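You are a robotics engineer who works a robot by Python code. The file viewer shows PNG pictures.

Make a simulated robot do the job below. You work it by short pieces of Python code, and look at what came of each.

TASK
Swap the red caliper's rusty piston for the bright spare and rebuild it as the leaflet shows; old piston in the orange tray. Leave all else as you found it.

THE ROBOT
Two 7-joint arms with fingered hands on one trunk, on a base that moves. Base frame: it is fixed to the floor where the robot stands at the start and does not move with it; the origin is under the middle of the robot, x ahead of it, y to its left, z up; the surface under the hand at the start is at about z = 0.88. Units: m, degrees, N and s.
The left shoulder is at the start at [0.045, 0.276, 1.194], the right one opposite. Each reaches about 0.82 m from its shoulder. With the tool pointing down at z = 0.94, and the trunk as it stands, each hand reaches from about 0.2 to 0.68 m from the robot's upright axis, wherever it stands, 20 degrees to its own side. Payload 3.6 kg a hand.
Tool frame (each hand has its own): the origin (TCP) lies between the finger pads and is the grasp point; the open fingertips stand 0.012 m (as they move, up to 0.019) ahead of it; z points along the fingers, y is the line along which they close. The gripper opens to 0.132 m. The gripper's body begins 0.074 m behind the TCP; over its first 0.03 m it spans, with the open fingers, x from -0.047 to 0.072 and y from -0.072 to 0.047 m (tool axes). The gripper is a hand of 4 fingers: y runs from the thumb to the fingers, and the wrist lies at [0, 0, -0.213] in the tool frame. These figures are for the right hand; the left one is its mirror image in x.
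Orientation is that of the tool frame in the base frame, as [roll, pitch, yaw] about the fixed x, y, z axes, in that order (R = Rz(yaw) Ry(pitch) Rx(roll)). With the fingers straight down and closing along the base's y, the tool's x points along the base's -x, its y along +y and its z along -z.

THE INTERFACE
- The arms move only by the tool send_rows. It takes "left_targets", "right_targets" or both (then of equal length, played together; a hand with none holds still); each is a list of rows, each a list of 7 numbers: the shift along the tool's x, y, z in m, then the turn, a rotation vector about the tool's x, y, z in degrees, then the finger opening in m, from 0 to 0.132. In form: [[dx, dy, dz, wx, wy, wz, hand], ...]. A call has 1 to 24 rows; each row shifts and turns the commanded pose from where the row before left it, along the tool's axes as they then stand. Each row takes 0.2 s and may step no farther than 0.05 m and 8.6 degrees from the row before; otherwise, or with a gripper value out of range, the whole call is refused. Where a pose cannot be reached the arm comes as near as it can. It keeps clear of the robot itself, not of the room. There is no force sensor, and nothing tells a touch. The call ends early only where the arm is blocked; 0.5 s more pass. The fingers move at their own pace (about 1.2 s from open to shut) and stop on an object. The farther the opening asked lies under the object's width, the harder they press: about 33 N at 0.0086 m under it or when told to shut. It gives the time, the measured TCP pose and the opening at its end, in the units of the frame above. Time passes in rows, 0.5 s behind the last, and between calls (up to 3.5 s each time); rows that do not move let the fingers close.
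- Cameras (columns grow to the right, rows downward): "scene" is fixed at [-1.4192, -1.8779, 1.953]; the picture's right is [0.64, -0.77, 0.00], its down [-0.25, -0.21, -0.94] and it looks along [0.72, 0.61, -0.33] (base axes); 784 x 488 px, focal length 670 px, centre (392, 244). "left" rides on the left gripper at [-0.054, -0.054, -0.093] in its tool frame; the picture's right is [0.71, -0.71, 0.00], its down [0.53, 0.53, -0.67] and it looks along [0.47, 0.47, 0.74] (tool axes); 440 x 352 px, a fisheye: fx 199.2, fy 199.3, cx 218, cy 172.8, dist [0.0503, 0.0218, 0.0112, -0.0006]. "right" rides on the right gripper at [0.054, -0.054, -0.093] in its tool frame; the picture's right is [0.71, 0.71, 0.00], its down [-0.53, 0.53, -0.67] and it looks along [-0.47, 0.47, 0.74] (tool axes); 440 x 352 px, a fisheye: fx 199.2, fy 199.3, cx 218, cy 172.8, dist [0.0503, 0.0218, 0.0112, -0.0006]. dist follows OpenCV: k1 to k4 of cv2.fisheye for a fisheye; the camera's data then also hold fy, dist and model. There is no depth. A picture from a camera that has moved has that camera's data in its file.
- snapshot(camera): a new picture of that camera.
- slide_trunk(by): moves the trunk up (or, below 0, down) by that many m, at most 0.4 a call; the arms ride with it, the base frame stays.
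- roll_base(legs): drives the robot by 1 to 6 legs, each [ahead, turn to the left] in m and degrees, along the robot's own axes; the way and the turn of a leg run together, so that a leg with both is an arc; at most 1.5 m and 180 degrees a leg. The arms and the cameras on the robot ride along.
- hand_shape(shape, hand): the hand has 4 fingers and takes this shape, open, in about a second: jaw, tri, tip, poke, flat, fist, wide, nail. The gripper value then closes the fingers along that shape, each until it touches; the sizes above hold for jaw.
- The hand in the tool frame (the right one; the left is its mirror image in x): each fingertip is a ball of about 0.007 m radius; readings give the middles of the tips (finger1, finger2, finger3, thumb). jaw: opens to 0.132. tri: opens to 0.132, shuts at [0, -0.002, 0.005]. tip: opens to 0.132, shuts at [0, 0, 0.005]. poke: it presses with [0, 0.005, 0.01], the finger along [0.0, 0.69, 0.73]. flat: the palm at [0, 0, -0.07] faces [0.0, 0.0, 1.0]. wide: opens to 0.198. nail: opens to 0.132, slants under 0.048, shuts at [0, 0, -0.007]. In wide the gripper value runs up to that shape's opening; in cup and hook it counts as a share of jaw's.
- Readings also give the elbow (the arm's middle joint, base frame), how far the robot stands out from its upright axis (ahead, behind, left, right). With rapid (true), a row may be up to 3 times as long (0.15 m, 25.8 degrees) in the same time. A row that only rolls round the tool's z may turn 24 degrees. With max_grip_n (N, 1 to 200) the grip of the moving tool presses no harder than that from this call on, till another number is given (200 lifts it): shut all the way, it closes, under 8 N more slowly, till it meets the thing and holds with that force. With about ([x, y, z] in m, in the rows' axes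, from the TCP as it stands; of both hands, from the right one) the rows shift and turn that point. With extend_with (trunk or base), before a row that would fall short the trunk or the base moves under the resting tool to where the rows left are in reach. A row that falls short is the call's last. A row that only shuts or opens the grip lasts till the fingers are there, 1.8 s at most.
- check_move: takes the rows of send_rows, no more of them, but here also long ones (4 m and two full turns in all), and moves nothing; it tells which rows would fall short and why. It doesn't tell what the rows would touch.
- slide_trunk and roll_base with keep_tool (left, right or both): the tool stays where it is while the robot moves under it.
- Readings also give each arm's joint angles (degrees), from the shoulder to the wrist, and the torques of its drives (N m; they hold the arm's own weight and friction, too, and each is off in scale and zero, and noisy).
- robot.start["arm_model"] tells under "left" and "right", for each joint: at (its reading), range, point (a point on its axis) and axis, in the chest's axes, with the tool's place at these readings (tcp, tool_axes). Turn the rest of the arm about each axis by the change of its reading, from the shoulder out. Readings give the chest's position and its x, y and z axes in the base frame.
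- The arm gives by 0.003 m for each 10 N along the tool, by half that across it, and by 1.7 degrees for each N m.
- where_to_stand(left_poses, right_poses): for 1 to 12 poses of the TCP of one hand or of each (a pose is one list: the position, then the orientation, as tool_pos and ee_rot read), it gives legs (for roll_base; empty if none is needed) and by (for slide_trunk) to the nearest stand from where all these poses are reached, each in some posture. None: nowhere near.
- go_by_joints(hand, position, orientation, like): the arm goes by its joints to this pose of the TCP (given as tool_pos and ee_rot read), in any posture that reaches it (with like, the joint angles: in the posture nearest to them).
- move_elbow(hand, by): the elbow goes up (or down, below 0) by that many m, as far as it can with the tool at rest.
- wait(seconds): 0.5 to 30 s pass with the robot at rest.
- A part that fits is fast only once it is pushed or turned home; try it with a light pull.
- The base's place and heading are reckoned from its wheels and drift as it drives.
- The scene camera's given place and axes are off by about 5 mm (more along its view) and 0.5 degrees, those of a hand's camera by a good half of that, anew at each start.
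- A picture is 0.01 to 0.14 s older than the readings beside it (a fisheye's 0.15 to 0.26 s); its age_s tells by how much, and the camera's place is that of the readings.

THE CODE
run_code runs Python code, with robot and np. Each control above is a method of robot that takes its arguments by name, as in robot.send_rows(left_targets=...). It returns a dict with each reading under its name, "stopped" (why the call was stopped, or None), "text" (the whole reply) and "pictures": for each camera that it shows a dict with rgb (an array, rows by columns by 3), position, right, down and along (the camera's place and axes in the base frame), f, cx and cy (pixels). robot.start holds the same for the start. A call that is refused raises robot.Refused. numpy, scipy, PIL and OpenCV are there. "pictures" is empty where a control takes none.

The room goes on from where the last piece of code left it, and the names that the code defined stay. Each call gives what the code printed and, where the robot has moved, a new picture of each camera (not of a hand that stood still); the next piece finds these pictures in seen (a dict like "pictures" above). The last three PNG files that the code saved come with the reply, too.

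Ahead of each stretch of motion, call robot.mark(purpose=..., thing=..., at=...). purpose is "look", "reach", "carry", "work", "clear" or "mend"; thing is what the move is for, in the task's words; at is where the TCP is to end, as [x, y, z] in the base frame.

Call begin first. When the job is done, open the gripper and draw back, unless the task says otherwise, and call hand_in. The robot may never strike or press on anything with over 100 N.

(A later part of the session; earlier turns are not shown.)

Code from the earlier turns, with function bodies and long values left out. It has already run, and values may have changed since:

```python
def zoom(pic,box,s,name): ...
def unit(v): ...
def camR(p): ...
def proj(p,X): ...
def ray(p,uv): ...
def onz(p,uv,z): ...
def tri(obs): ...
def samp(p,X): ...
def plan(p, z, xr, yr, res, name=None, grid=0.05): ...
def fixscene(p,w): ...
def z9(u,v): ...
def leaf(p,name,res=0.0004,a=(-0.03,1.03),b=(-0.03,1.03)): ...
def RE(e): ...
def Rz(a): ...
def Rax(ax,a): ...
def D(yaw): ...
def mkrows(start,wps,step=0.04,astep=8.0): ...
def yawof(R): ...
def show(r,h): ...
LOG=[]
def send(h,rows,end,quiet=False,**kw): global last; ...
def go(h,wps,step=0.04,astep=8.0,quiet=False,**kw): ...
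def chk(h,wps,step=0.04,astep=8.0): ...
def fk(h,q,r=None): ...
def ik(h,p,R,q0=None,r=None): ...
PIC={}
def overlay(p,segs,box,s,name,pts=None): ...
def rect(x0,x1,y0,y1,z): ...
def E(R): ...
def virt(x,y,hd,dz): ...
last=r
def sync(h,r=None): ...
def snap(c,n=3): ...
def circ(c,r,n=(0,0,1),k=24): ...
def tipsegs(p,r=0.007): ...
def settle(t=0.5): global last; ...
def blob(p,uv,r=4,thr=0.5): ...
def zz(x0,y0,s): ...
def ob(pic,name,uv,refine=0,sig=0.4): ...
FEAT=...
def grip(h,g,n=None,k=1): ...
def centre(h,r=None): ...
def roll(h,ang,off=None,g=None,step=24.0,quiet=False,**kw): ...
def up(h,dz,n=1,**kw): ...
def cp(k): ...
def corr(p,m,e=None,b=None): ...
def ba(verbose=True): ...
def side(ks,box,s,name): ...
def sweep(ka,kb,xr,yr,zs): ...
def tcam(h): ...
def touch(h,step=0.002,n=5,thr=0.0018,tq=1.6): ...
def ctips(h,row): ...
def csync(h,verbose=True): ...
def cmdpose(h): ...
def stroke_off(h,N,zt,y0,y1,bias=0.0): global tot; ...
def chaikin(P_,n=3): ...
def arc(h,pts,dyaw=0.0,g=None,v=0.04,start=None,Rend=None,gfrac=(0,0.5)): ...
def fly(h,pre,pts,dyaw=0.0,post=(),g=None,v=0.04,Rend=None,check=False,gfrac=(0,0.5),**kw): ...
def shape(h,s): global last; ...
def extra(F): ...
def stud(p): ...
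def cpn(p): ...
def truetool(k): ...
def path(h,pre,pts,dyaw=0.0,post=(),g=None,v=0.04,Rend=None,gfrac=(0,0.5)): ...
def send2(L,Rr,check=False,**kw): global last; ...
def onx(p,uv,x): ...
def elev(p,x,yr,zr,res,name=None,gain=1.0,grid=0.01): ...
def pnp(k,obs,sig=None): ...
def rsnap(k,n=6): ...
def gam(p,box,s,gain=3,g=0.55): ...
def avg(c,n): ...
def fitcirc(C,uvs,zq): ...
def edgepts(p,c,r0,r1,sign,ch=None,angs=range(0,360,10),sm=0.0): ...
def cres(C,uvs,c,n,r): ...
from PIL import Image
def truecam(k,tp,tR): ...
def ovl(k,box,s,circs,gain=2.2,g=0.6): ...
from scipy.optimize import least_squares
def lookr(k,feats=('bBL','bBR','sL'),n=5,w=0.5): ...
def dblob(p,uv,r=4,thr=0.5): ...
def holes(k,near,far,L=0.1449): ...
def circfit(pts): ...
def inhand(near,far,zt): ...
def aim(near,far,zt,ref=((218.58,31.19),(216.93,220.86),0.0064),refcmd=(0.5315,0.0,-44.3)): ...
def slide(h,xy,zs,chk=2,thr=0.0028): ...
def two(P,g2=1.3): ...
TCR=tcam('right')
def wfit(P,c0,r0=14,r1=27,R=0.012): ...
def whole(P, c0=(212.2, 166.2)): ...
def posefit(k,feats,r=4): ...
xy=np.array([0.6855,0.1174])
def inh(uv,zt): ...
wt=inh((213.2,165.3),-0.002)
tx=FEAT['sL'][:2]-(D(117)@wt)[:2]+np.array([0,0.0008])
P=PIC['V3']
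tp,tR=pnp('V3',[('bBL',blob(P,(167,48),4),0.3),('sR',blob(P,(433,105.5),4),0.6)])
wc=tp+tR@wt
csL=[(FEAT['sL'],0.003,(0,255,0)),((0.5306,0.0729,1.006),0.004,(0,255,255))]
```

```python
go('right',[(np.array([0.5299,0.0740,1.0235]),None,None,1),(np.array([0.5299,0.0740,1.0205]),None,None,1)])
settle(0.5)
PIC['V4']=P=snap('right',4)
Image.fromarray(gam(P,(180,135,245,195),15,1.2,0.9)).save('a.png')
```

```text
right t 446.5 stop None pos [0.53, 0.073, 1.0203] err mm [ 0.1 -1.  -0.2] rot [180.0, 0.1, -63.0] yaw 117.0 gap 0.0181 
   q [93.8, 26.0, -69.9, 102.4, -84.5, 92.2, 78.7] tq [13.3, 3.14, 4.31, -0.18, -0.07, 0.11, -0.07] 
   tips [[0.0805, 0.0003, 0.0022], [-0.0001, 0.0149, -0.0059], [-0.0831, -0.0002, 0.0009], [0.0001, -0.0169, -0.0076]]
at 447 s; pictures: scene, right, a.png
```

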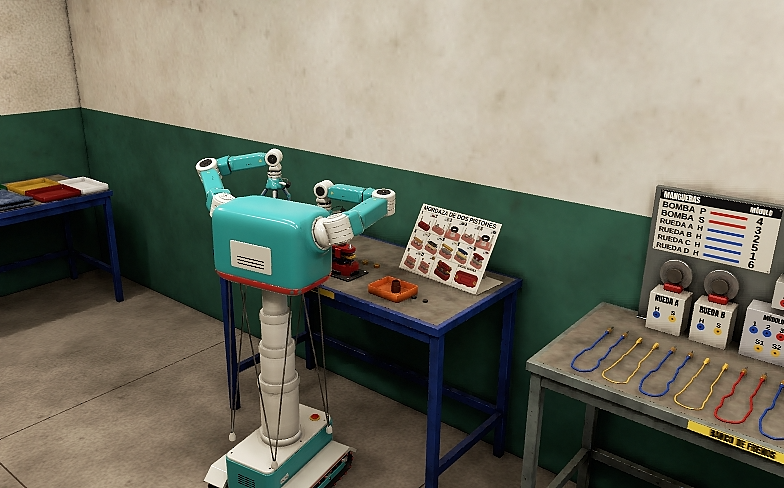

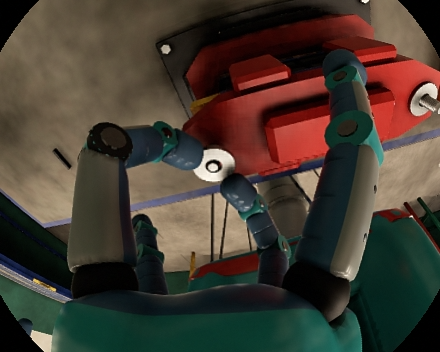

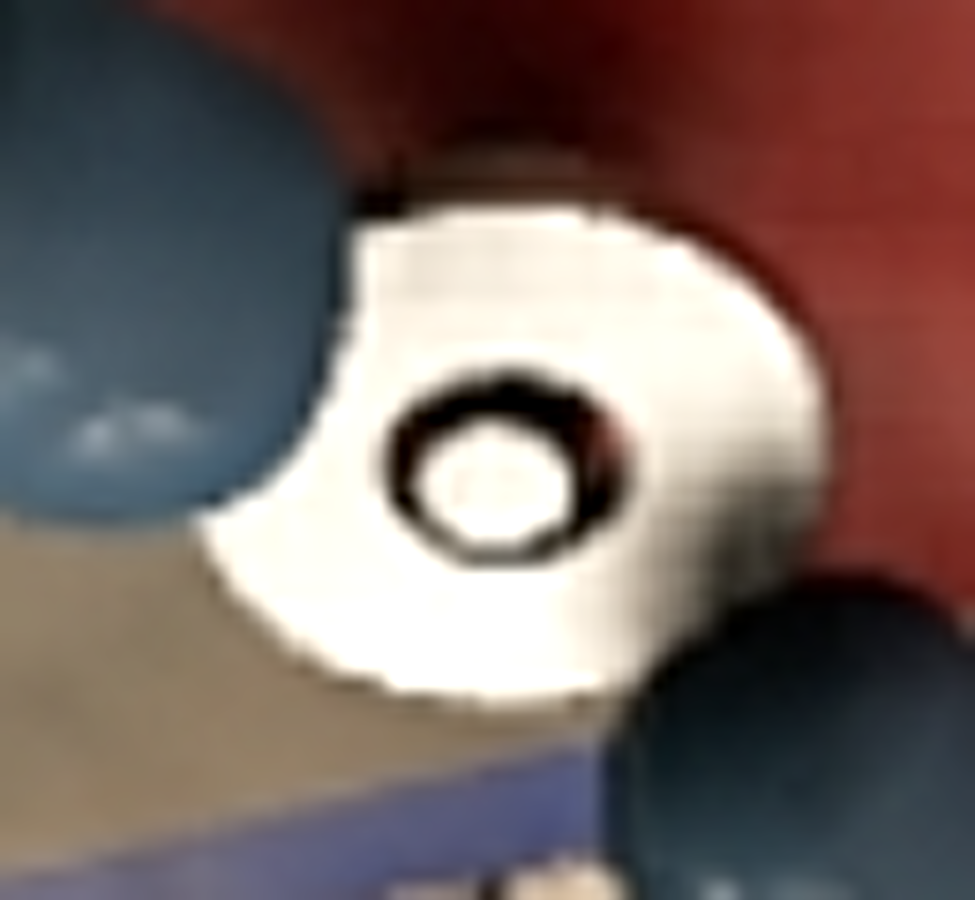

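```python
go('right',[(np.array([0.5300,0.0745,1.016]),None,None,1),(np.array([0.5300,0.0745,1.011]),None,None,1),(np.array([0.5300,0.0745,1.0062]),None,None,1)])
robot.mark(purpose="clear", thing="washer", at=[0.53,0.0745,1.06])
go('right',[(None,None,0.036,1),(None,None,0.036,2),(np.array([0.5300,0.0745,1.02]),None,None,1),(np.array([0.5300,0.0745,1.06]),None,None,1)])
settle(0.5)
PIC['V5']=P=snap('right',4)
Image.fromarray(gam(P,(170,85,260,165),9,1.2,0.9)).save('a.png')
for i,r in enumerate(LOG[:80]):
    if r['t']>15: print(i,r['t'],r['right_tool_pos'],r['right_finger_gap'],'q7',r['right_joint angles'][6],'yaw %.0f'%(yawof(RE(r['right_ee_rot']))%360),r['right_joint torques'][0],r['right_joint torques'][6],r['stopped'])
```

```text
right t 447.9 stop None pos [0.5292, 0.074, 1.0075] err mm [-0.8 -0.5  1.3] rot [180.0, 0.0, -63.1] yaw 116.9 gap 0.0181 
   q [92.6, 25.7, -71.1, 102.7, -86.0, 91.1, 78.9] tq [13.79, 2.84, 4.0, 0.14, -0.13, 0.4, -0.01] 
   tips [[0.0805, 0.0003, 0.0022], [-0.0001, 0.0149, -0.0059], [-0.0831, -0.0002, 0.0009], [0.0001, -0.0169, -0.0076]]
right t 450.8 stop None pos [0.5302, 0.073, 1.0591] err mm [ 0.2 -1.5 -0.9] rot [180.0, 0.1, -63.1] yaw 116.9 gap 0.0355 
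   q [97.2, 26.9, -66.9, 101.1, -80.3, 95.1, 78.2] tq [13.47, 3.45, 4.23, -0.04, -0.04, -0.03, -0.04] 
   tips [[0.0964, 0.0002, -0.0084], [0.0007, 0.025, -0.0062], [-0.0932, 0.0003, -0.0069], [0.0008, -0.0251, -0.0063]]
4 16.5 [0.5309, -0.0748, 1.0245] 0.0442 q7 147.9 yaw 45 12.16 -0.12 None
5 18.6 [0.5306, -0.074, 1.0241] 0.0202 q7 148.0 yaw 45 12.54 -0.07 None
6 20.3 [0.5339, -0.0722, 1.0248] 0.0201 q7 58.5 yaw 135 12.3 -0.14 None
7 20.6 [0.534, -0.0723, 1.025] 0.0202 q7 57.7 yaw 135 13.33 -0.12 None
8 21.9 [0.53, -0.069, 1.0245] 0.0202 q7 -31.9 yaw 225 13.82 -0.11 None
9 23.2 [0.5295, -0.0719, 1.0257] 0.0202 q7 -121.3 yaw 315 13.52 -0.15 None
10 24.1 [0.529, -0.0735, 1.0244] 0.0202 q7 -163.3 yaw 357 13.68 -0.13 None
11 24.6 [0.5291, -0.0735, 1.0247] 0.0202 q7 -163.4 yaw 357 15.35 -0.06 None
12 25.2 [0.5291, -0.0735, 1.0243] 0.0202 q7 -163.4 yaw 357 12.59 -0.07 None
13 26.4 [0.5301, -0.0731, 1.0238] 0.0358 q7 -163.3 yaw 357 11.5 -0.05 None
14 27.0 [0.5305, -0.0712, 1.0238] 0.0359 q7 -163.4 yaw 357 12.65 -0.07 None
15 30.3 [0.531, -0.0714, 1.0241] 0.0358 q7 164.8 yaw 27 12.49 -0.05 None
16 31.7 [0.5308, -0.0711, 1.0235] 0.0236 q7 164.5 yaw 27 13.58 -0.04 None
17 32.0 [0.5308, -0.0712, 1.0236] 0.0237 q7 164.5 yaw 27 15.18 -0.12 None
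18 33.6 [0.5308, -0.0731, 1.0236] 0.0237 q7 55.4 yaw 137 14.42 -0.15 None
19 34.9 [0.5315, -0.0735, 1.0248] 0.0237 q7 -54.0 yaw 247 13.77 -0.15 None
20 36.4 [0.5329, -0.0697, 1.0247] 0.0237 q7 -163.7 yaw 357 13.7 -0.17 None
21 36.8 [0.5329, -0.0697, 1.0248] 0.0236 q7 -163.5 yaw 357 14.38 0.03 None
22 37.5 [0.5326, -0.072, 1.0258] 0.0271 q7 -163.6 yaw 357 12.23 -0.03 None
23 38.2 [0.5326, -0.0725, 1.0254] 0.0329 q7 -163.6 yaw 357 12.62 -0.08 None
24 41.5 [0.5329, -0.0722, 1.0257] 0.0345 q7 164.8 yaw 27 12.48 -0.12 None
25 42.6 [0.5315, -0.072, 1.0239] 0.022 q7 164.7 yaw 27 11.89 -0.03 None
26 43.3 [0.5314, -0.0721, 1.024] 0.0213 q7 164.8 yaw 27 14.72 -0.09 None
27 45.2 [0.5302, -0.0721, 1.0244] 0.0213 q7 0.8 yaw 192 15.01 -0.11 None
28 47.0 [0.5316, -0.072, 1.0262] 0.0216 q7 -163.9 yaw 357 14.83 -0.13 None
29 47.6 [0.5316, -0.0717, 1.0267] 0.0251 q7 -163.6 yaw 357 12.59 -0.01 None
30 48.3 [0.5315, -0.072, 1.0266] 0.0348 q7 -163.6 yaw 357 11.88 -0.09 None
31 51.4 [0.5323, -0.0717, 1.0257] 0.0348 q7 165.6 yaw 27 12.76 -0.13 None
32 53.2 [0.5317, -0.0718, 1.0253] 0.0222 q7 165.2 yaw 27 13.99 -0.09 None
33 53.7 [0.5318, -0.0717, 1.0257] 0.0222 q7 165.2 yaw 27 15.94 -0.04 None
34 55.5 [0.5325, -0.0719, 1.0276] 0.0222 q7 0.8 yaw 192 17.15 -0.13 None
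35 57.4 [0.5327, -0.0721, 1.0281] 0.0222 q7 -164.2 yaw 357 15.67 -0.12 None
36 58.8 [0.5327, -0.0708, 1.0265] 0.0338 q7 -164.1 yaw 357 12.57 -0.04 None
37 59.2 [0.5326, -0.0709, 1.0265] 0.0343 q7 -164.1 yaw 357 12.56 -0.04 None
38 62.5 [0.5308, -0.0716, 1.0261] 0.0343 q7 165.4 yaw 27 12.08 -0.1 None
39 64.2 [0.5325, -0.0726, 1.027] 0.0214 q7 165.2 yaw 27 14.88 -0.11 None
40 64.7 [0.53, -0.071, 1.026] 0.0214 q7 165.2 yaw 27 18.94 -0.06 None
41 66.6 [0.5346, -0.0729, 1.0331] 0.0213 q7 0.1 yaw 192 12.11 0.04 None
42 68.1 [0.5313, -0.0704, 1.0654] 0.0213 q7 0.9 yaw 192 12.15 0.0 None
43 71.0 [0.68, -0.0918, 0.8976] 0.0213 q7 42.0 yaw 120 15.15 -0.13 None
44 71.7 [0.6806, -0.0912, 0.8963] 0.0213 q7 42.0 yaw 120 14.29 -0.09 None
45 72.2 [0.6815, -0.0926, 0.8942] 0.0213 q7 41.9 yaw 120 15.05 -0.09 None
46 72.7 [0.6805, -0.0909, 0.8934] 0.0213 q7 42.1 yaw 120 13.82 -0.11 None
47 73.1 [0.6805, -0.0909, 0.8932] 0.0214 q7 42.0 yaw 120 12.29 -0.04 None
48 73.8 [0.6805, -0.0922, 0.8937] 0.0214 q7 42.0 yaw 120 15.55 -0.03 None
49 74.9 [0.6805, -0.091, 0.8962] 0.0358 q7 42.0 yaw 120 14.79 -0.06 None
50 75.8 [0.682, -0.0914, 0.9301] 0.0358 q7 42.3 yaw 120 15.12 -0.09 None
51 78.2 [0.5305, 0.0759, 1.0447] 0.0358 q7 150.2 yaw 45 13.6 -0.07 None
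52 79.2 [0.531, 0.071, 1.0248] 0.0358 q7 150.7 yaw 45 14.45 -0.09 None
53 80.5 [0.5309, 0.0708, 1.0251] 0.02 q7 150.7 yaw 45 13.67 -0.1 None
54 83.6 [0.5276, 0.0721, 1.0245] 0.0208 q7 -148.8 yaw 345 13.41 -0.18 None
55 84.3 [0.5302, 0.074, 1.0258] 0.0256 q7 -149.1 yaw 345 13.67 0.04 None
56 84.9 [0.5301, 0.0736, 1.0249] 0.0338 q7 -148.9 yaw 345 14.1 -0.05 None
57 88.0 [0.5311, 0.074, 1.026] 0.0337 q7 150.6 yaw 45 14.39 -0.01 None
58 89.1 [0.5313, 0.0738, 1.0259] 0.0185 q7 150.4 yaw 45 13.84 -0.04 None
59 92.1 [0.53, 0.0741, 1.026] 0.0188 q7 -149.4 yaw 345 13.51 -0.17 None
60 93.3 [0.5293, 0.0748, 1.0263] 0.0352 q7 -149.0 yaw 345 14.75 -0.03 None
61 93.6 [0.5293, 0.0748, 1.0264] 0.0355 q7 -149.0 yaw 345 14.17 -0.04 None
62 96.8 [0.5296, 0.0749, 1.0262] 0.0355 q7 150.6 yaw 45 13.67 -0.03 None
63 97.9 [0.5298, 0.0748, 1.0261] 0.0204 q7 150.5 yaw 45 14.0 -0.05 None
64 100.9 [0.5296, 0.0743, 1.0263] 0.0212 q7 -149.1 yaw 345 14.35 -0.12 None
65 102.1 [0.5304, 0.0739, 1.0268] 0.0339 q7 -148.9 yaw 345 14.08 0.0 None
66 102.4 [0.5305, 0.0738, 1.0268] 0.0345 q7 -148.9 yaw 345 13.7 -0.09 None
67 105.6 [0.5302, 0.0737, 1.0267] 0.0346 q7 150.8 yaw 45 13.36 -0.1 None
68 106.7 [0.5304, 0.0736, 1.0258] 0.022 q7 150.5 yaw 45 14.32 0.0 None
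69 109.7 [0.5298, 0.0736, 1.0259] 0.0212 q7 -149.1 yaw 345 13.28 -0.13 None
70 110.8 [0.5294, 0.0745, 1.0277] 0.0347 q7 -149.0 yaw 345 13.49 -0.04 None
71 111.1 [0.5295, 0.0744, 1.0277] 0.0349 q7 -149.0 yaw 345 13.57 -0.1 None
72 114.2 [0.5304, 0.0739, 1.0274] 0.0349 q7 150.5 yaw 45 14.2 -0.05 None
73 115.3 [0.5293, 0.075, 1.0266] 0.0224 q7 150.5 yaw 45 14.04 -0.09 None
74 115.8 [0.5294, 0.0749, 1.0264] 0.0224 q7 150.4 yaw 45 17.83 -0.05 None
75 119.0 [0.5302, 0.0744, 1.0311] 0.0224 q7 -149.5 yaw 345 14.83 -0.12 None
76 123.5 [0.6797, -0.0255, 0.8941] 0.0225 q7 -50.0 yaw 215 15.17 -0.11 None
77 124.6 [0.6805, -0.0248, 0.8943] 0.037 q7 -50.0 yaw 215 15.5 -0.06 None
78 125.5 [0.6808, -0.0257, 0.9297] 0.0365 q7 -49.6 yaw 215 15.91 0.04 None
79 129.1 [0.5295, 0.0735, 1.0658] 0.0365 q7 104.8 yaw 90 13.89 -0.06 None
at 451 s; pictures: scene, right, a.png
```

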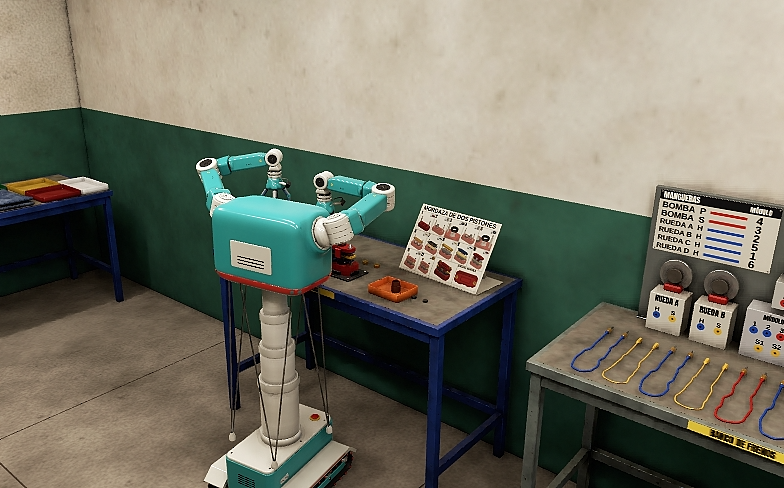

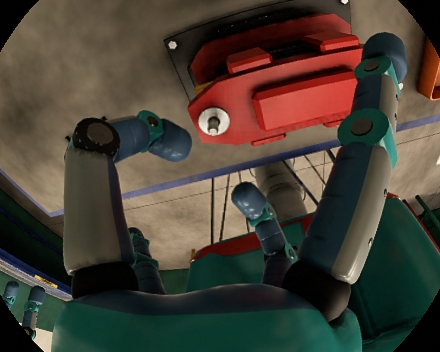

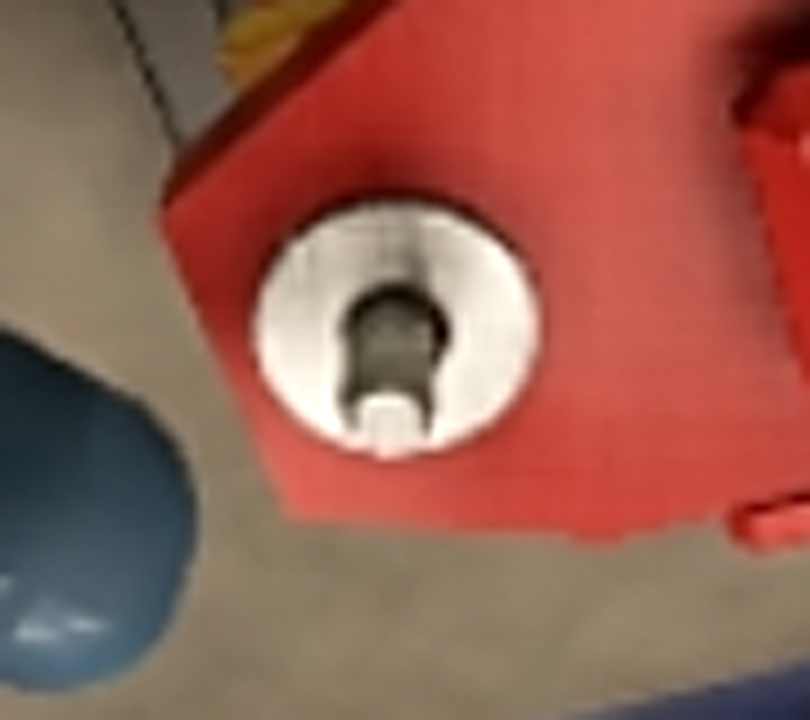

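```python
robot.mark(purpose="reach", thing="nut", at=[0.6788,-0.0258,0.894])
shape('right','jaw')
args=('right',[],[(0.58,0.05,1.07),(0.6788,-0.0258,1.02),(0.6788,-0.0258,0.918)],128)
fly(*args,g=0.038,gfrac=(0,0.25),check=True)
```

```text
right t 452.2 stop None pos [0.5301, 0.073, 1.0591] err mm [ 0.1 -1.5 -0.9] rot [180.0, 0.1, -63.1] yaw 116.9 gap 0.1287 
   q [97.2, 26.9, -66.9, 101.2, -80.3, 95.1, 78.2] tq [13.65, 2.77, 4.38, -0.18, -0.05, 0.0, -0.06] 
   tips [[0.074, 0.001, 0.0049], [0.0, 0.0705, 0.005], [-0.0705, -0.0005, 0.0079], [0.0003, -0.0707, 0.0053]]
16 every row is in reach
right fingertips at the last pose, as now bent (base frame): [[0.711, 0.04, 0.913], [0.744, -0.057, 0.912], [0.649, -0.091, 0.912], [0.615, 0.003, 0.912]]
at 452 s; pictures: scene, right
```

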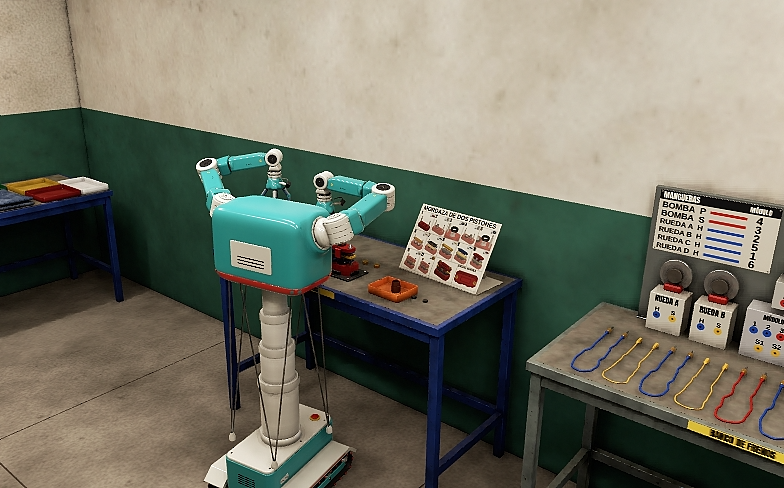

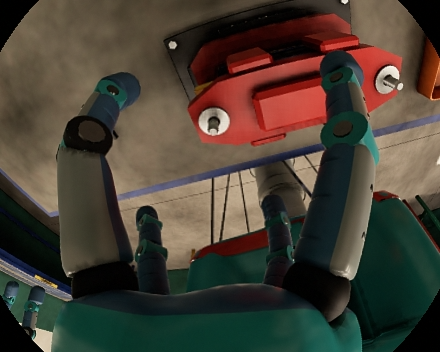

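```python
fly(*args,g=0.038,gfrac=(0,0.25))
settle(0.5); print(last['right_finger_gap'],last['right_fingertips'])
PIC['X0']=P=snap('right',4)
Image.fromarray(gam(P,(175,105,250,175),12,1.3,0.8)).save('a.png')
```

```text
right t 456.0 stop None pos [0.6791, -0.0268, 0.9174] err mm [ 0.3 -1.  -0.6] rot [-179.9, -0.1, 65.4] yaw -114.6 gap 0.0387 
   q [77.9, 37.3, -72.4, 87.8, -95.9, 86.5, -79.7] tq [15.76, 3.34, 4.63, 0.62, 0.05, 0.02, -0.01] 
   tips [[0.0258, -0.0004, 0.0055], [0.0002, 0.0256, 0.0053], [-0.0243, -0.0002, 0.0048], [0.0006, -0.026, 0.005]]
0.0387 [[0.0258, -0.0004, 0.0055], [0.0002, 0.0256, 0.0053], [-0.0243, -0.0002, 0.0048], [0.0006, -0.026, 0.005]]
at 456 s; pictures: scene, right, a.png
```

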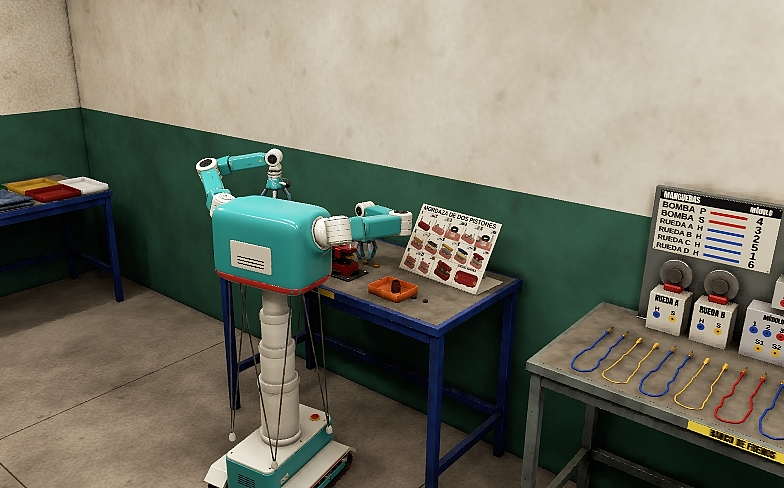

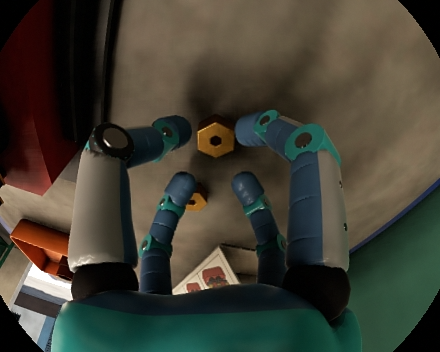

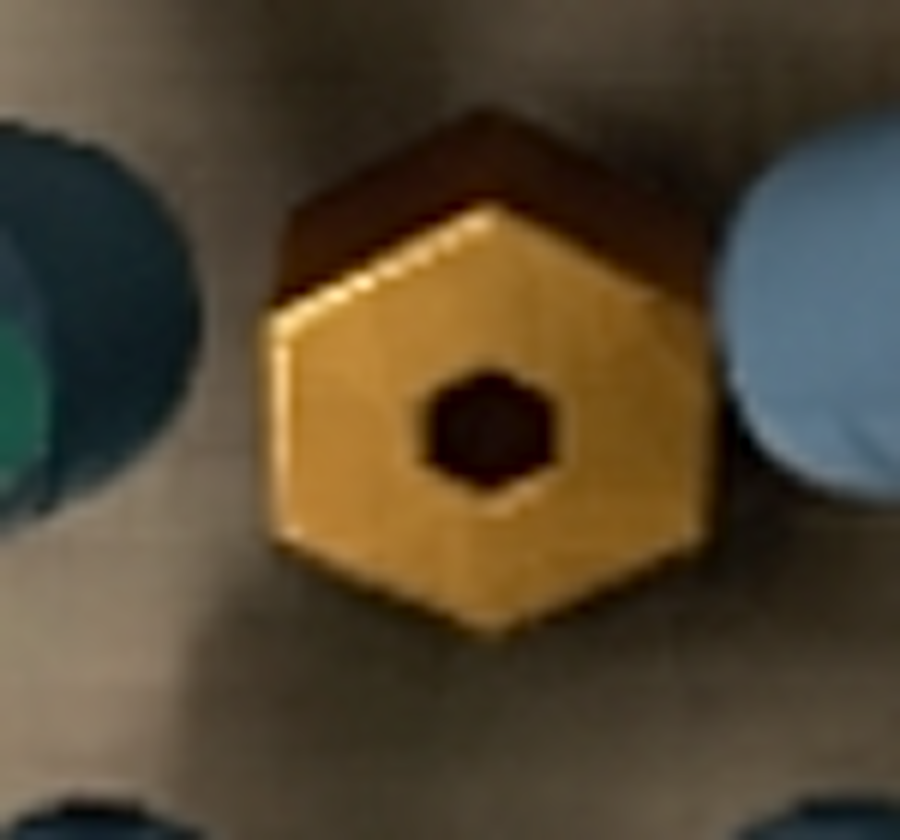

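```python
n=onz(cp('X0'),(175+490/12-0.5,105+432/12-0.5),0.895); print(n)
xy=n[:2]+np.array([0,0.0005])
go('right',[(np.r_[xy,0.903],None,0.036,1),(np.r_[xy,0.8942],None,0.035,1)])
grip('right',0.0,25)
robot.mark(purpose="carry", thing="nut", at=[0.5302,0.0738,1.028])
go('right',[(np.r_[xy,0.901],None,None,1),(np.r_[xy,0.918],None,None,1)])
PIC['X1']=P=snap('right',4)
Image.fromarray(gam(P,(175,125,250,195),12,1.5,0.8)).save('a.png')
```

```text
[ 0.67936828 -0.02440447  0.895     ]
right t 457.3 stop None pos [0.681, -0.0251, 0.8937] err mm [ 1.6 -1.2 -0.5] rot [-180.0, 0.1, 65.1] yaw -114.9 gap 0.0344 
   q [76.1, 35.9, -73.7, 86.1, -97.7, 84.4, -80.1] tq [15.52, 2.93, 4.2, 1.04, 0.01, -0.01, -0.05] 
   tips [[0.0245, -0.0008, 0.0045], [0.0002, 0.0232, 0.0051], [-0.0243, -0.0001, 0.0055], [-0.0006, -0.0253, 0.0049]]
right t 459.0 stop None pos [0.681, -0.0251, 0.8937] err mm [ 1.6 -1.2 -0.5] rot [-180.0, 0.1, 65.1] yaw -114.9 gap 0.0201 
   q [76.1, 35.9, -73.7, 86.2, -97.7, 84.4, -80.1] tq [15.98, 2.63, 4.24, 0.93, -0.01, -0.05, -0.03] 
   tips [[0.0166, 0.0002, 0.005], [-0.0001, 0.0168, 0.0051], [-0.0166, 0.0001, 0.0052], [0.0, -0.0148, 0.0047]]
right t 459.8 stop None pos [0.6777, -0.0236, 0.9168] err mm [-1.7  0.3 -1.2] rot [-180.0, 0.1, 65.1] yaw -114.9 gap 0.0201 
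   q [78.1, 37.0, -72.5, 87.7, -95.9, 86.6, -79.3] tq [15.73, 3.41, 4.51, 0.78, 0.11, 0.05, -0.07] 
   tips [[0.0166, 0.0002, 0.005], [-0.0001, 0.0168, 0.0051], [-0.0166, 0.0001, 0.0052], [0.0, -0.0148, 0.0047]]
at 460 s; pictures: scene, right, a.png
```

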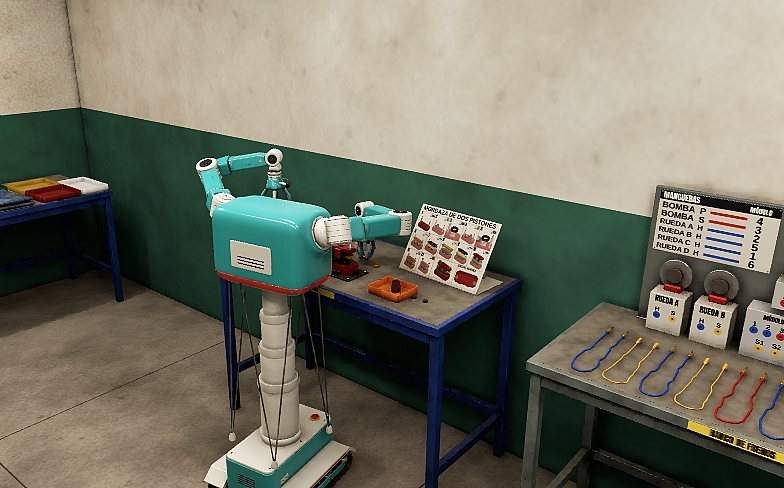

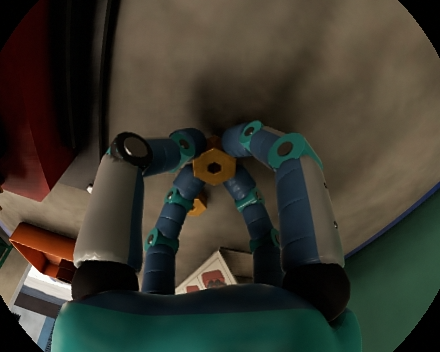

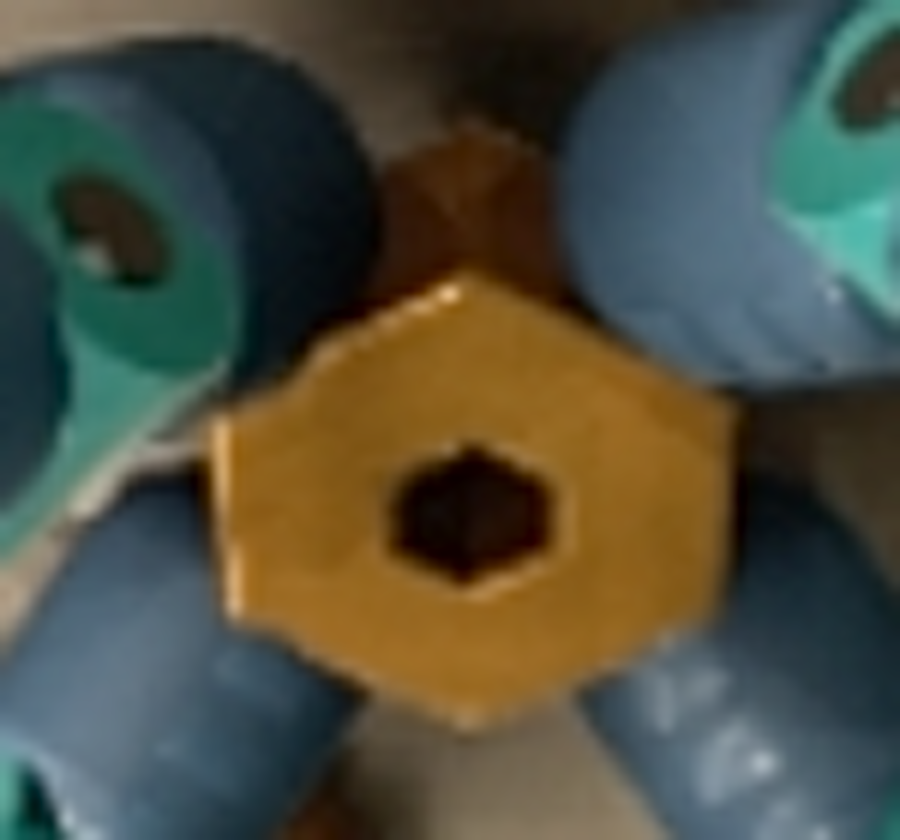

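```python
from scipy.spatial.transform import Rotation as Rot
def nutfit(corn,bot,box,s,AF=0.0235,H=0.0135):
    px=lambda c:(box[0]+c[0]/s-0.5,box[1]+c[1]/s-0.5)
    R_=AF/np.sqrt(3)
    def model(v):
        Rm=Rot.from_rotvec(v[3:6]).as_matrix(); out=[]
        for k in range(6):
            a=np.radians(-45+60*k); out.append(v[:3]+Rm@np.array([R_*np.cos(a),R_*np.sin(a),0]))
        a=np.radians(-45); out.append(v[:3]+Rm@np.array([R_*np.cos(a),R_*np.sin(a),H]))
        return out,Rm
    obs=[px(c) if c is not None else None for c in list(corn)+[bot]]
    def f(v):
        m,_=model(v); return np.concatenate([proj(TCR,X)-np.array(u) for X,u in zip(m,obs) if u is not None]+[v[3:5]/0.05*0.3])
    r=least_squares(f,np.zeros(6),x_scale=[.001]*3+[.01]*3); _,Rm=model(r.x)
    print('top',r.x[:3].round(4),'bottom',(r.x[:3]+Rm@[0,0,H]).round(4),'rot',np.degrees(r.x[3:]).round(1),'res',r.fun.round(1))
    return r.x[:3],r.x[:3]+Rm@[0,0,H]
nt,nb=nutfit([(466,270),(740,402),(727,614),(466,735),(226,620),(208,420)],(470,115),(175,125),12)
print(centre('right'))
```

```text
top [ 0.0007 -0.0001 -0.0042] bottom [ 0.0006 -0.0004  0.0093] rot [ 1.2 -0.8  0.4] res [ 0.4  0.5 -0.2 -0.2 -0.6  0.8  0.8 -0.7  0.2  0.9 -0.2 -1.  -0.3 -0.3
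  0.1 -0.1]
[0.    0.001 0.   ]
at 460 s; pictures: none, as the robot has not moved
```

```python
no=np.array([-0.0002,0.0008,0.0])
tx=FEAT['sL'][:2]-(D(357)@no)[:2]; print(tx)
args=('right',[],[(xy[0],xy[1],1.03),(0.60,0.03,1.08),(tx[0]+0.004,tx[1]-0.002,1.075),(tx[0],tx[1],1.055)],112)
post=[(np.r_[tx,1.041],None,None,1)]
fly(*args,post=post,v=0.035)
settle(0.5)
PIC['X2']=P=snap('right',4)
zoom(P,(0,0,440,352),2.5,'a.png')
for f in ('bBR','bFR','bBL','bFL','sR','sL'): print(f,np.round(proj(cp('X2'),FEAT[f]),1))
```

```text
[0.53034399 0.07215547]
right t 463.2 stop None pos [0.5296, 0.0718, 1.0418] err mm [-0.7 -0.4  0.8] rot [179.9, 0.0, 177.0] yaw -3.0 gap 0.0201 
   q [92.5, 25.3, -64.4, 102.1, -84.8, 97.7, -161.0] tq [14.08, 2.65, 4.75, 0.39, 0.09, -0.08, 0.03] 
   tips [[0.0166, 0.0002, 0.005], [-0.0008, 0.0158, 0.0049], [-0.0166, 0.0001, 0.0052], [0.0, -0.0148, 0.0047]]
bBR [68.9 40.6]
bFR [111.4 -49.4]
bBL [202.8 132.9]
bFL [262.5  74.3]
sR [12.8 13.3]
sL [211.2 146.8]
at 464 s; pictures: scene, right, a.png
```

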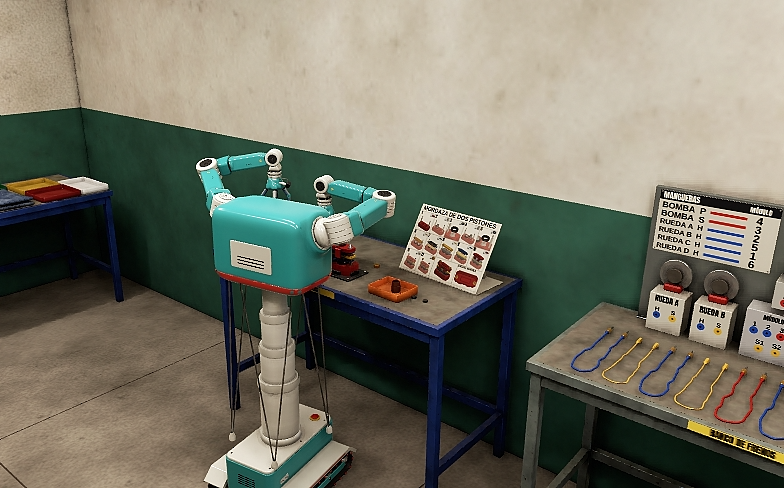

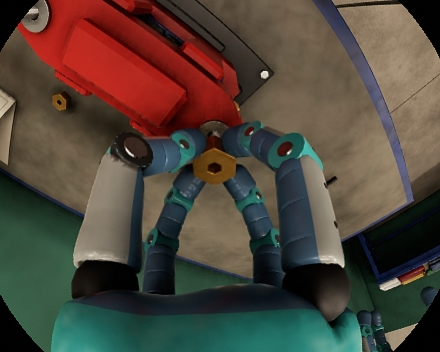

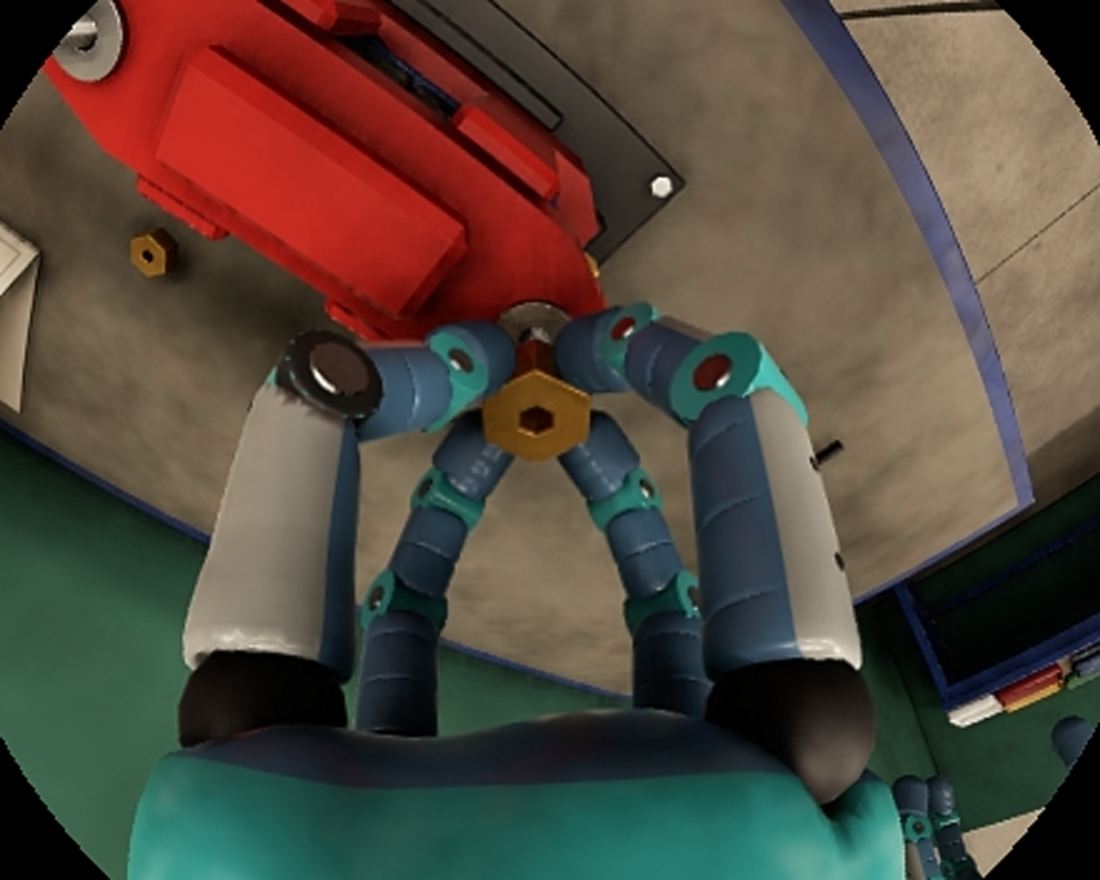

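```python
P=PIC['X2']
tp,tR=pnp('X2',[('bFL',blob(P,(264,74.5),4),0.3),('N1',dblob(P,(59,102.5),2),0.5)])
print('nut axis',(tp+tR@no).round(4),'stud',FEAT['sL'].round(4))
csL=[((0.5306,0.0729,1.0085),0.012,(0,255,0)),((0.5306,0.0729,1.0085),0.004,(0,255,255)),(FEAT['sL'],0.003,(255,0,255))]
Image.fromarray(ovl('X2',(185,112,245,190),13,csL,1.6,0.8)).save('a.png')
Image.fromarray(ovl('X2',(10,0,70,50),13,[((0.5314,-0.072,1.0085),0.012,(0,255,0)),((0.5314,-0.072,1.0085),0.004,(0,255,255))],1.3,0.8)).save('b.png')
```

```text
X2 true tool [0.5297 0.0723 1.042 ] yaw -3.15 z [ 8.e-04  2.e-04 -1.e+00] cmd [0.5303 0.0722 1.041 ] res [-1.   0.6  0.3 -1.1]
nut axis [0.5299 0.0731 1.042 ] stud [0.5306 0.0729 1.0234]
at 464 s; pictures: a.png, b.png
```

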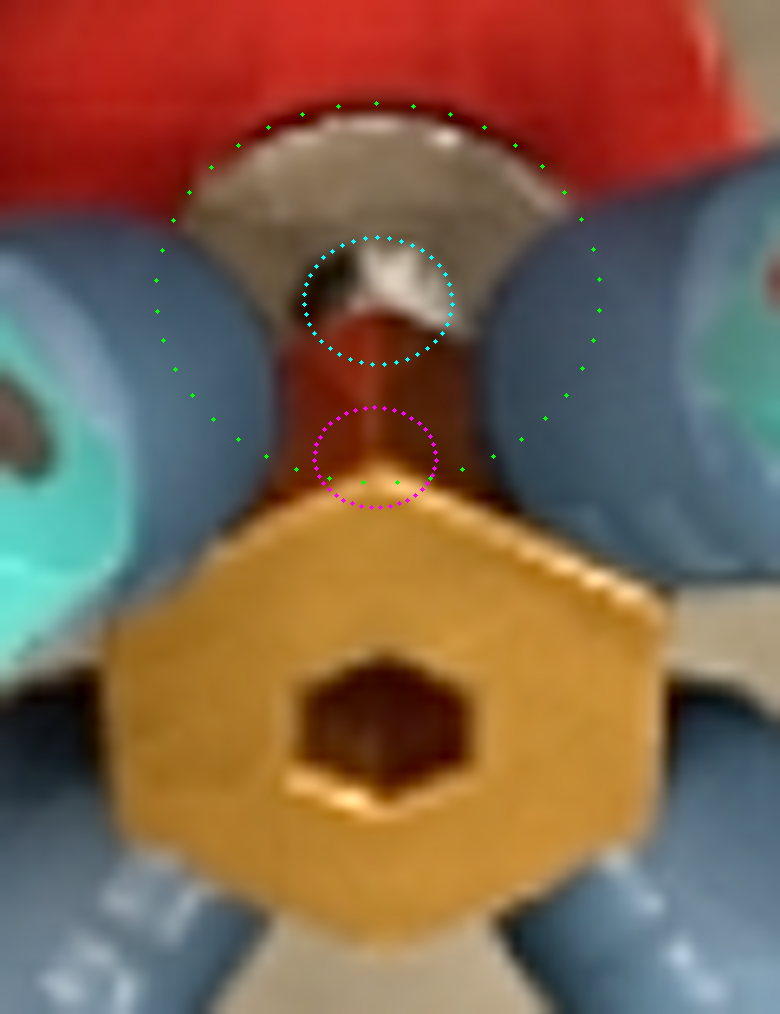

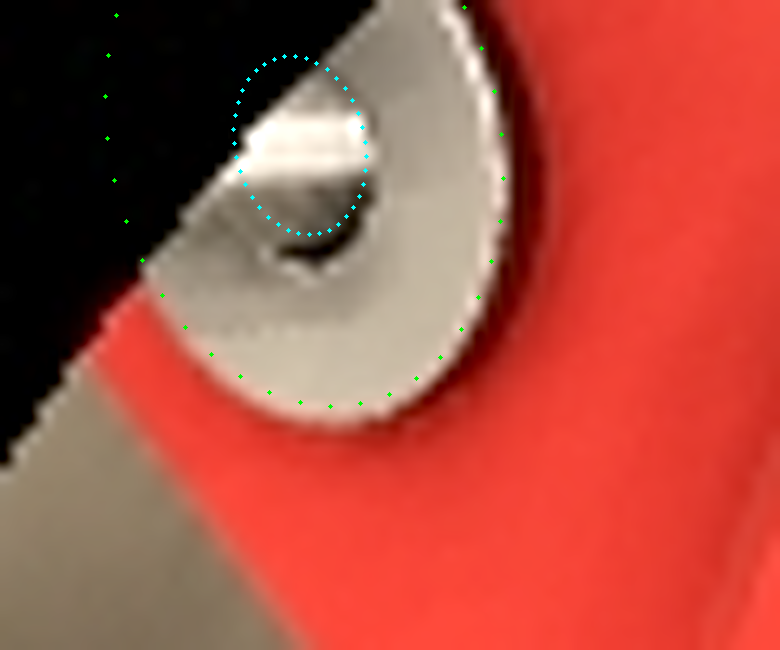

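```python
NX=np.array([0.5310,0.0723])
go('right',[(np.r_[NX,1.0365],None,None,1),(np.r_[NX,1.0325],None,None,1)])
lag=last['right_tool_pos'][2]-1.0325
if lag<0.0015:
    go('right',[(np.r_[NX,1.029],None,None,1)])
settle(0.5); print(last['right_tool_pos'],last['right_joint torques'])
PIC['X3']=P=snap('right',4)
tp,tR=pnp('X3',[('bFL',blob(P,proj(cp('X3'),FEAT['bFL']),4),0.3),('N1',dblob(P,proj(cp('X3'),FEAT['N1']),2),0.5)])
Image.fromarray(np.hstack([ovl(k,(185,112,245,190),11,csL,1.6,0.8) for k in ('X2','X3')])).save('a.png')
```

```text
right t 464.4 stop None pos [0.5306, 0.0726, 1.0349] err mm [-0.4  0.3  2.4] rot [179.8, 0.0, 176.9] yaw -3.1 gap 0.0201 
   q [91.6, 25.2, -65.1, 102.2, -85.8, 97.0, -161.1] tq [13.73, 3.05, 4.54, -0.18, -0.11, -0.04, -0.08] 
   tips [[0.0166, 0.0002, 0.005], [-0.0008, 0.0158, 0.0049], [-0.0166, 0.0001, 0.0052], [0.0, -0.0148, 0.0047]]
[0.531, 0.0725, 1.0348] [14.25, 2.86, 4.48, 0.31, 0.02, -0.01, -0.06]
X3 true tool [0.5312 0.072  1.0326] yaw -3.22 z [ 4.e-04  1.e-03 -1.e+00] cmd [0.531  0.0723 1.0325] res [-0.1  0.4  0.1 -0.9]
at 465 s; pictures: scene, right, a.png
```

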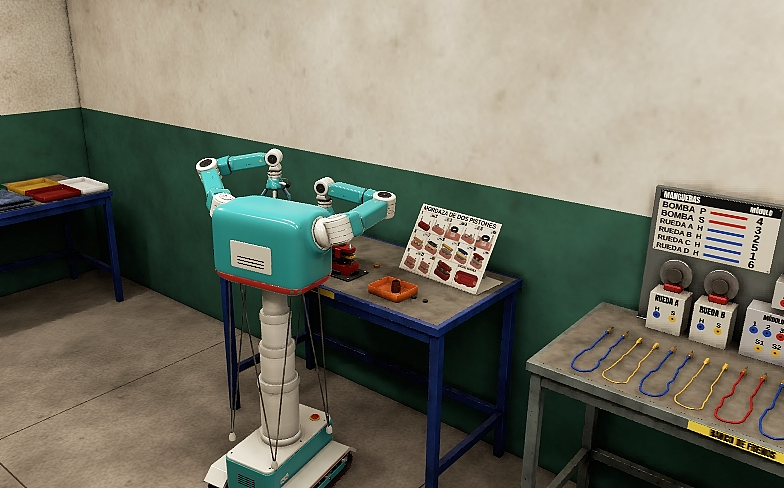

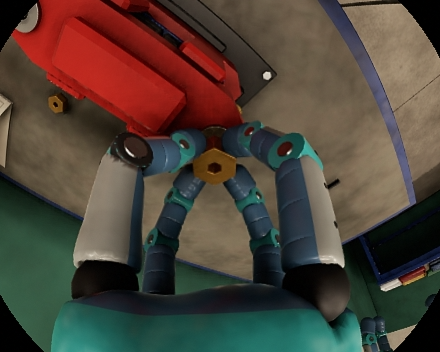

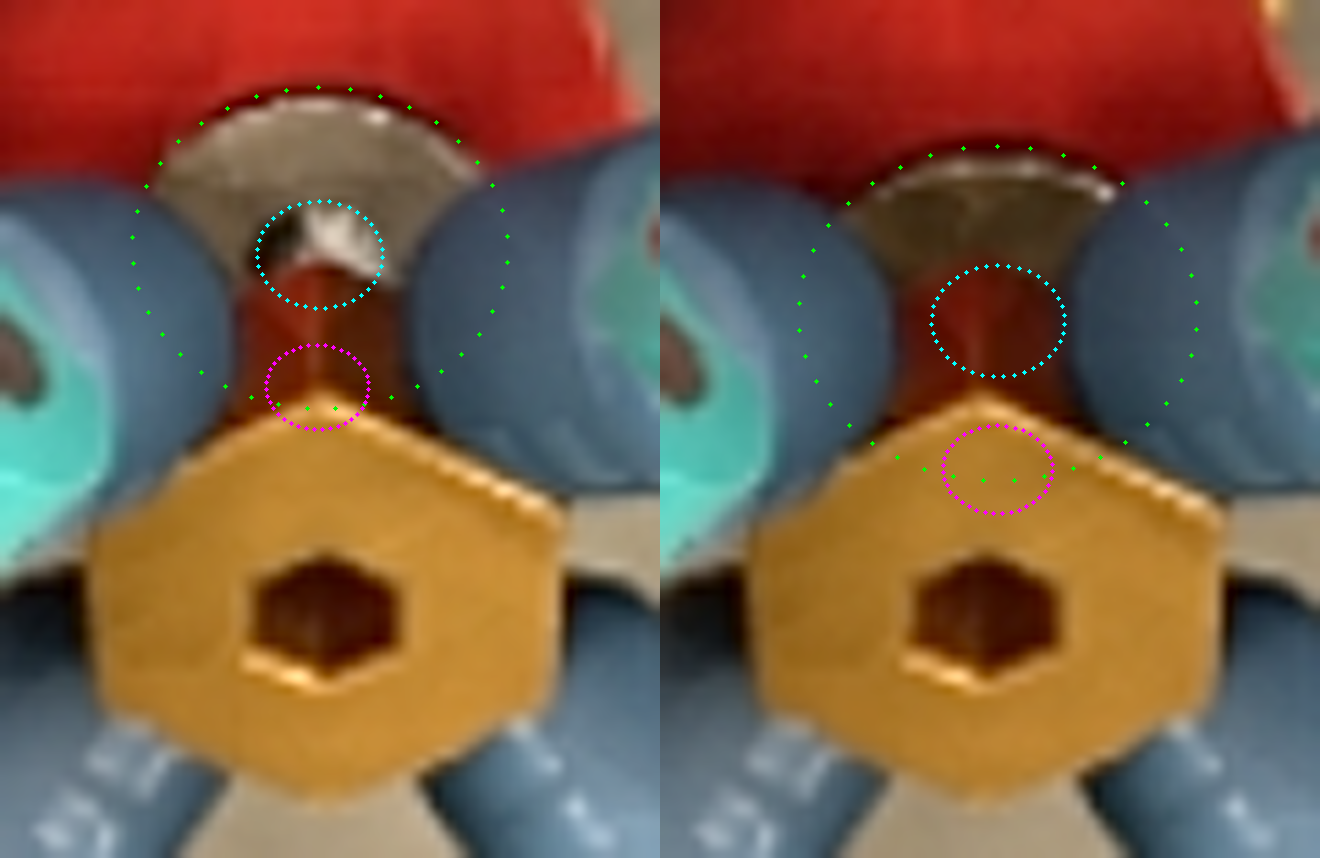

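```python
NX=np.array([0.5305,0.0730])
go('right',[(np.r_[NX,1.0315],None,None,1),(np.r_[NX,1.0285],None,None,1)])
def nlook(k,k0,cs,feats=('bFL',)):
    settle(0.5); print(last['right_tool_pos'],last['right_joint torques'],last['right_finger_gap'])
    PIC[k]=P=snap('right',4); C=cp(k)
    obs=[(f,blob(P,proj(C,FEAT[f]),4),0.3) for f in feats if f[0]!='N']+[(f,dblob(P,proj(C,FEAT[f]),2),0.5) for f in feats if f[0]=='N']
    if obs: pnp(k,obs)
    Image.fromarray(np.hstack([ovl(kk,(185,112,245,190),11,cs,1.6,0.8) for kk in (k0,k)])).save('a.png')
nlook('X4','X3',csL,('bFL','N1'))
```

```text
right t 465.8 stop None pos [0.5293, 0.0732, 1.03] err mm [-1.2  0.2  1.5] rot [179.8, 0.0, 176.9] yaw -3.1 gap 0.0201 
   q [91.2, 25.0, -65.5, 102.3, -86.3, 96.7, -161.0] tq [13.86, 3.33, 4.29, 0.65, -0.01, 0.13, -0.07] 
   tips [[0.0166, 0.0002, 0.005], [-0.0008, 0.0158, 0.0049], [-0.0166, 0.0001, 0.0052], [0.0, -0.0148, 0.0047]]
[0.5293, 0.0732, 1.0301] [14.21, 3.19, 4.64, -0.31, 0.0, 0.19, -0.04] 0.0201
X4 true tool [0.5308 0.0727 1.0277] yaw -3.22 z [ 3.e-04 -3.e-04 -1.e+00] cmd [0.5305 0.073  1.0285] res [-0.6  0.4 -0.6 -0.6]
at 466 s; pictures: scene, right, a.png
```

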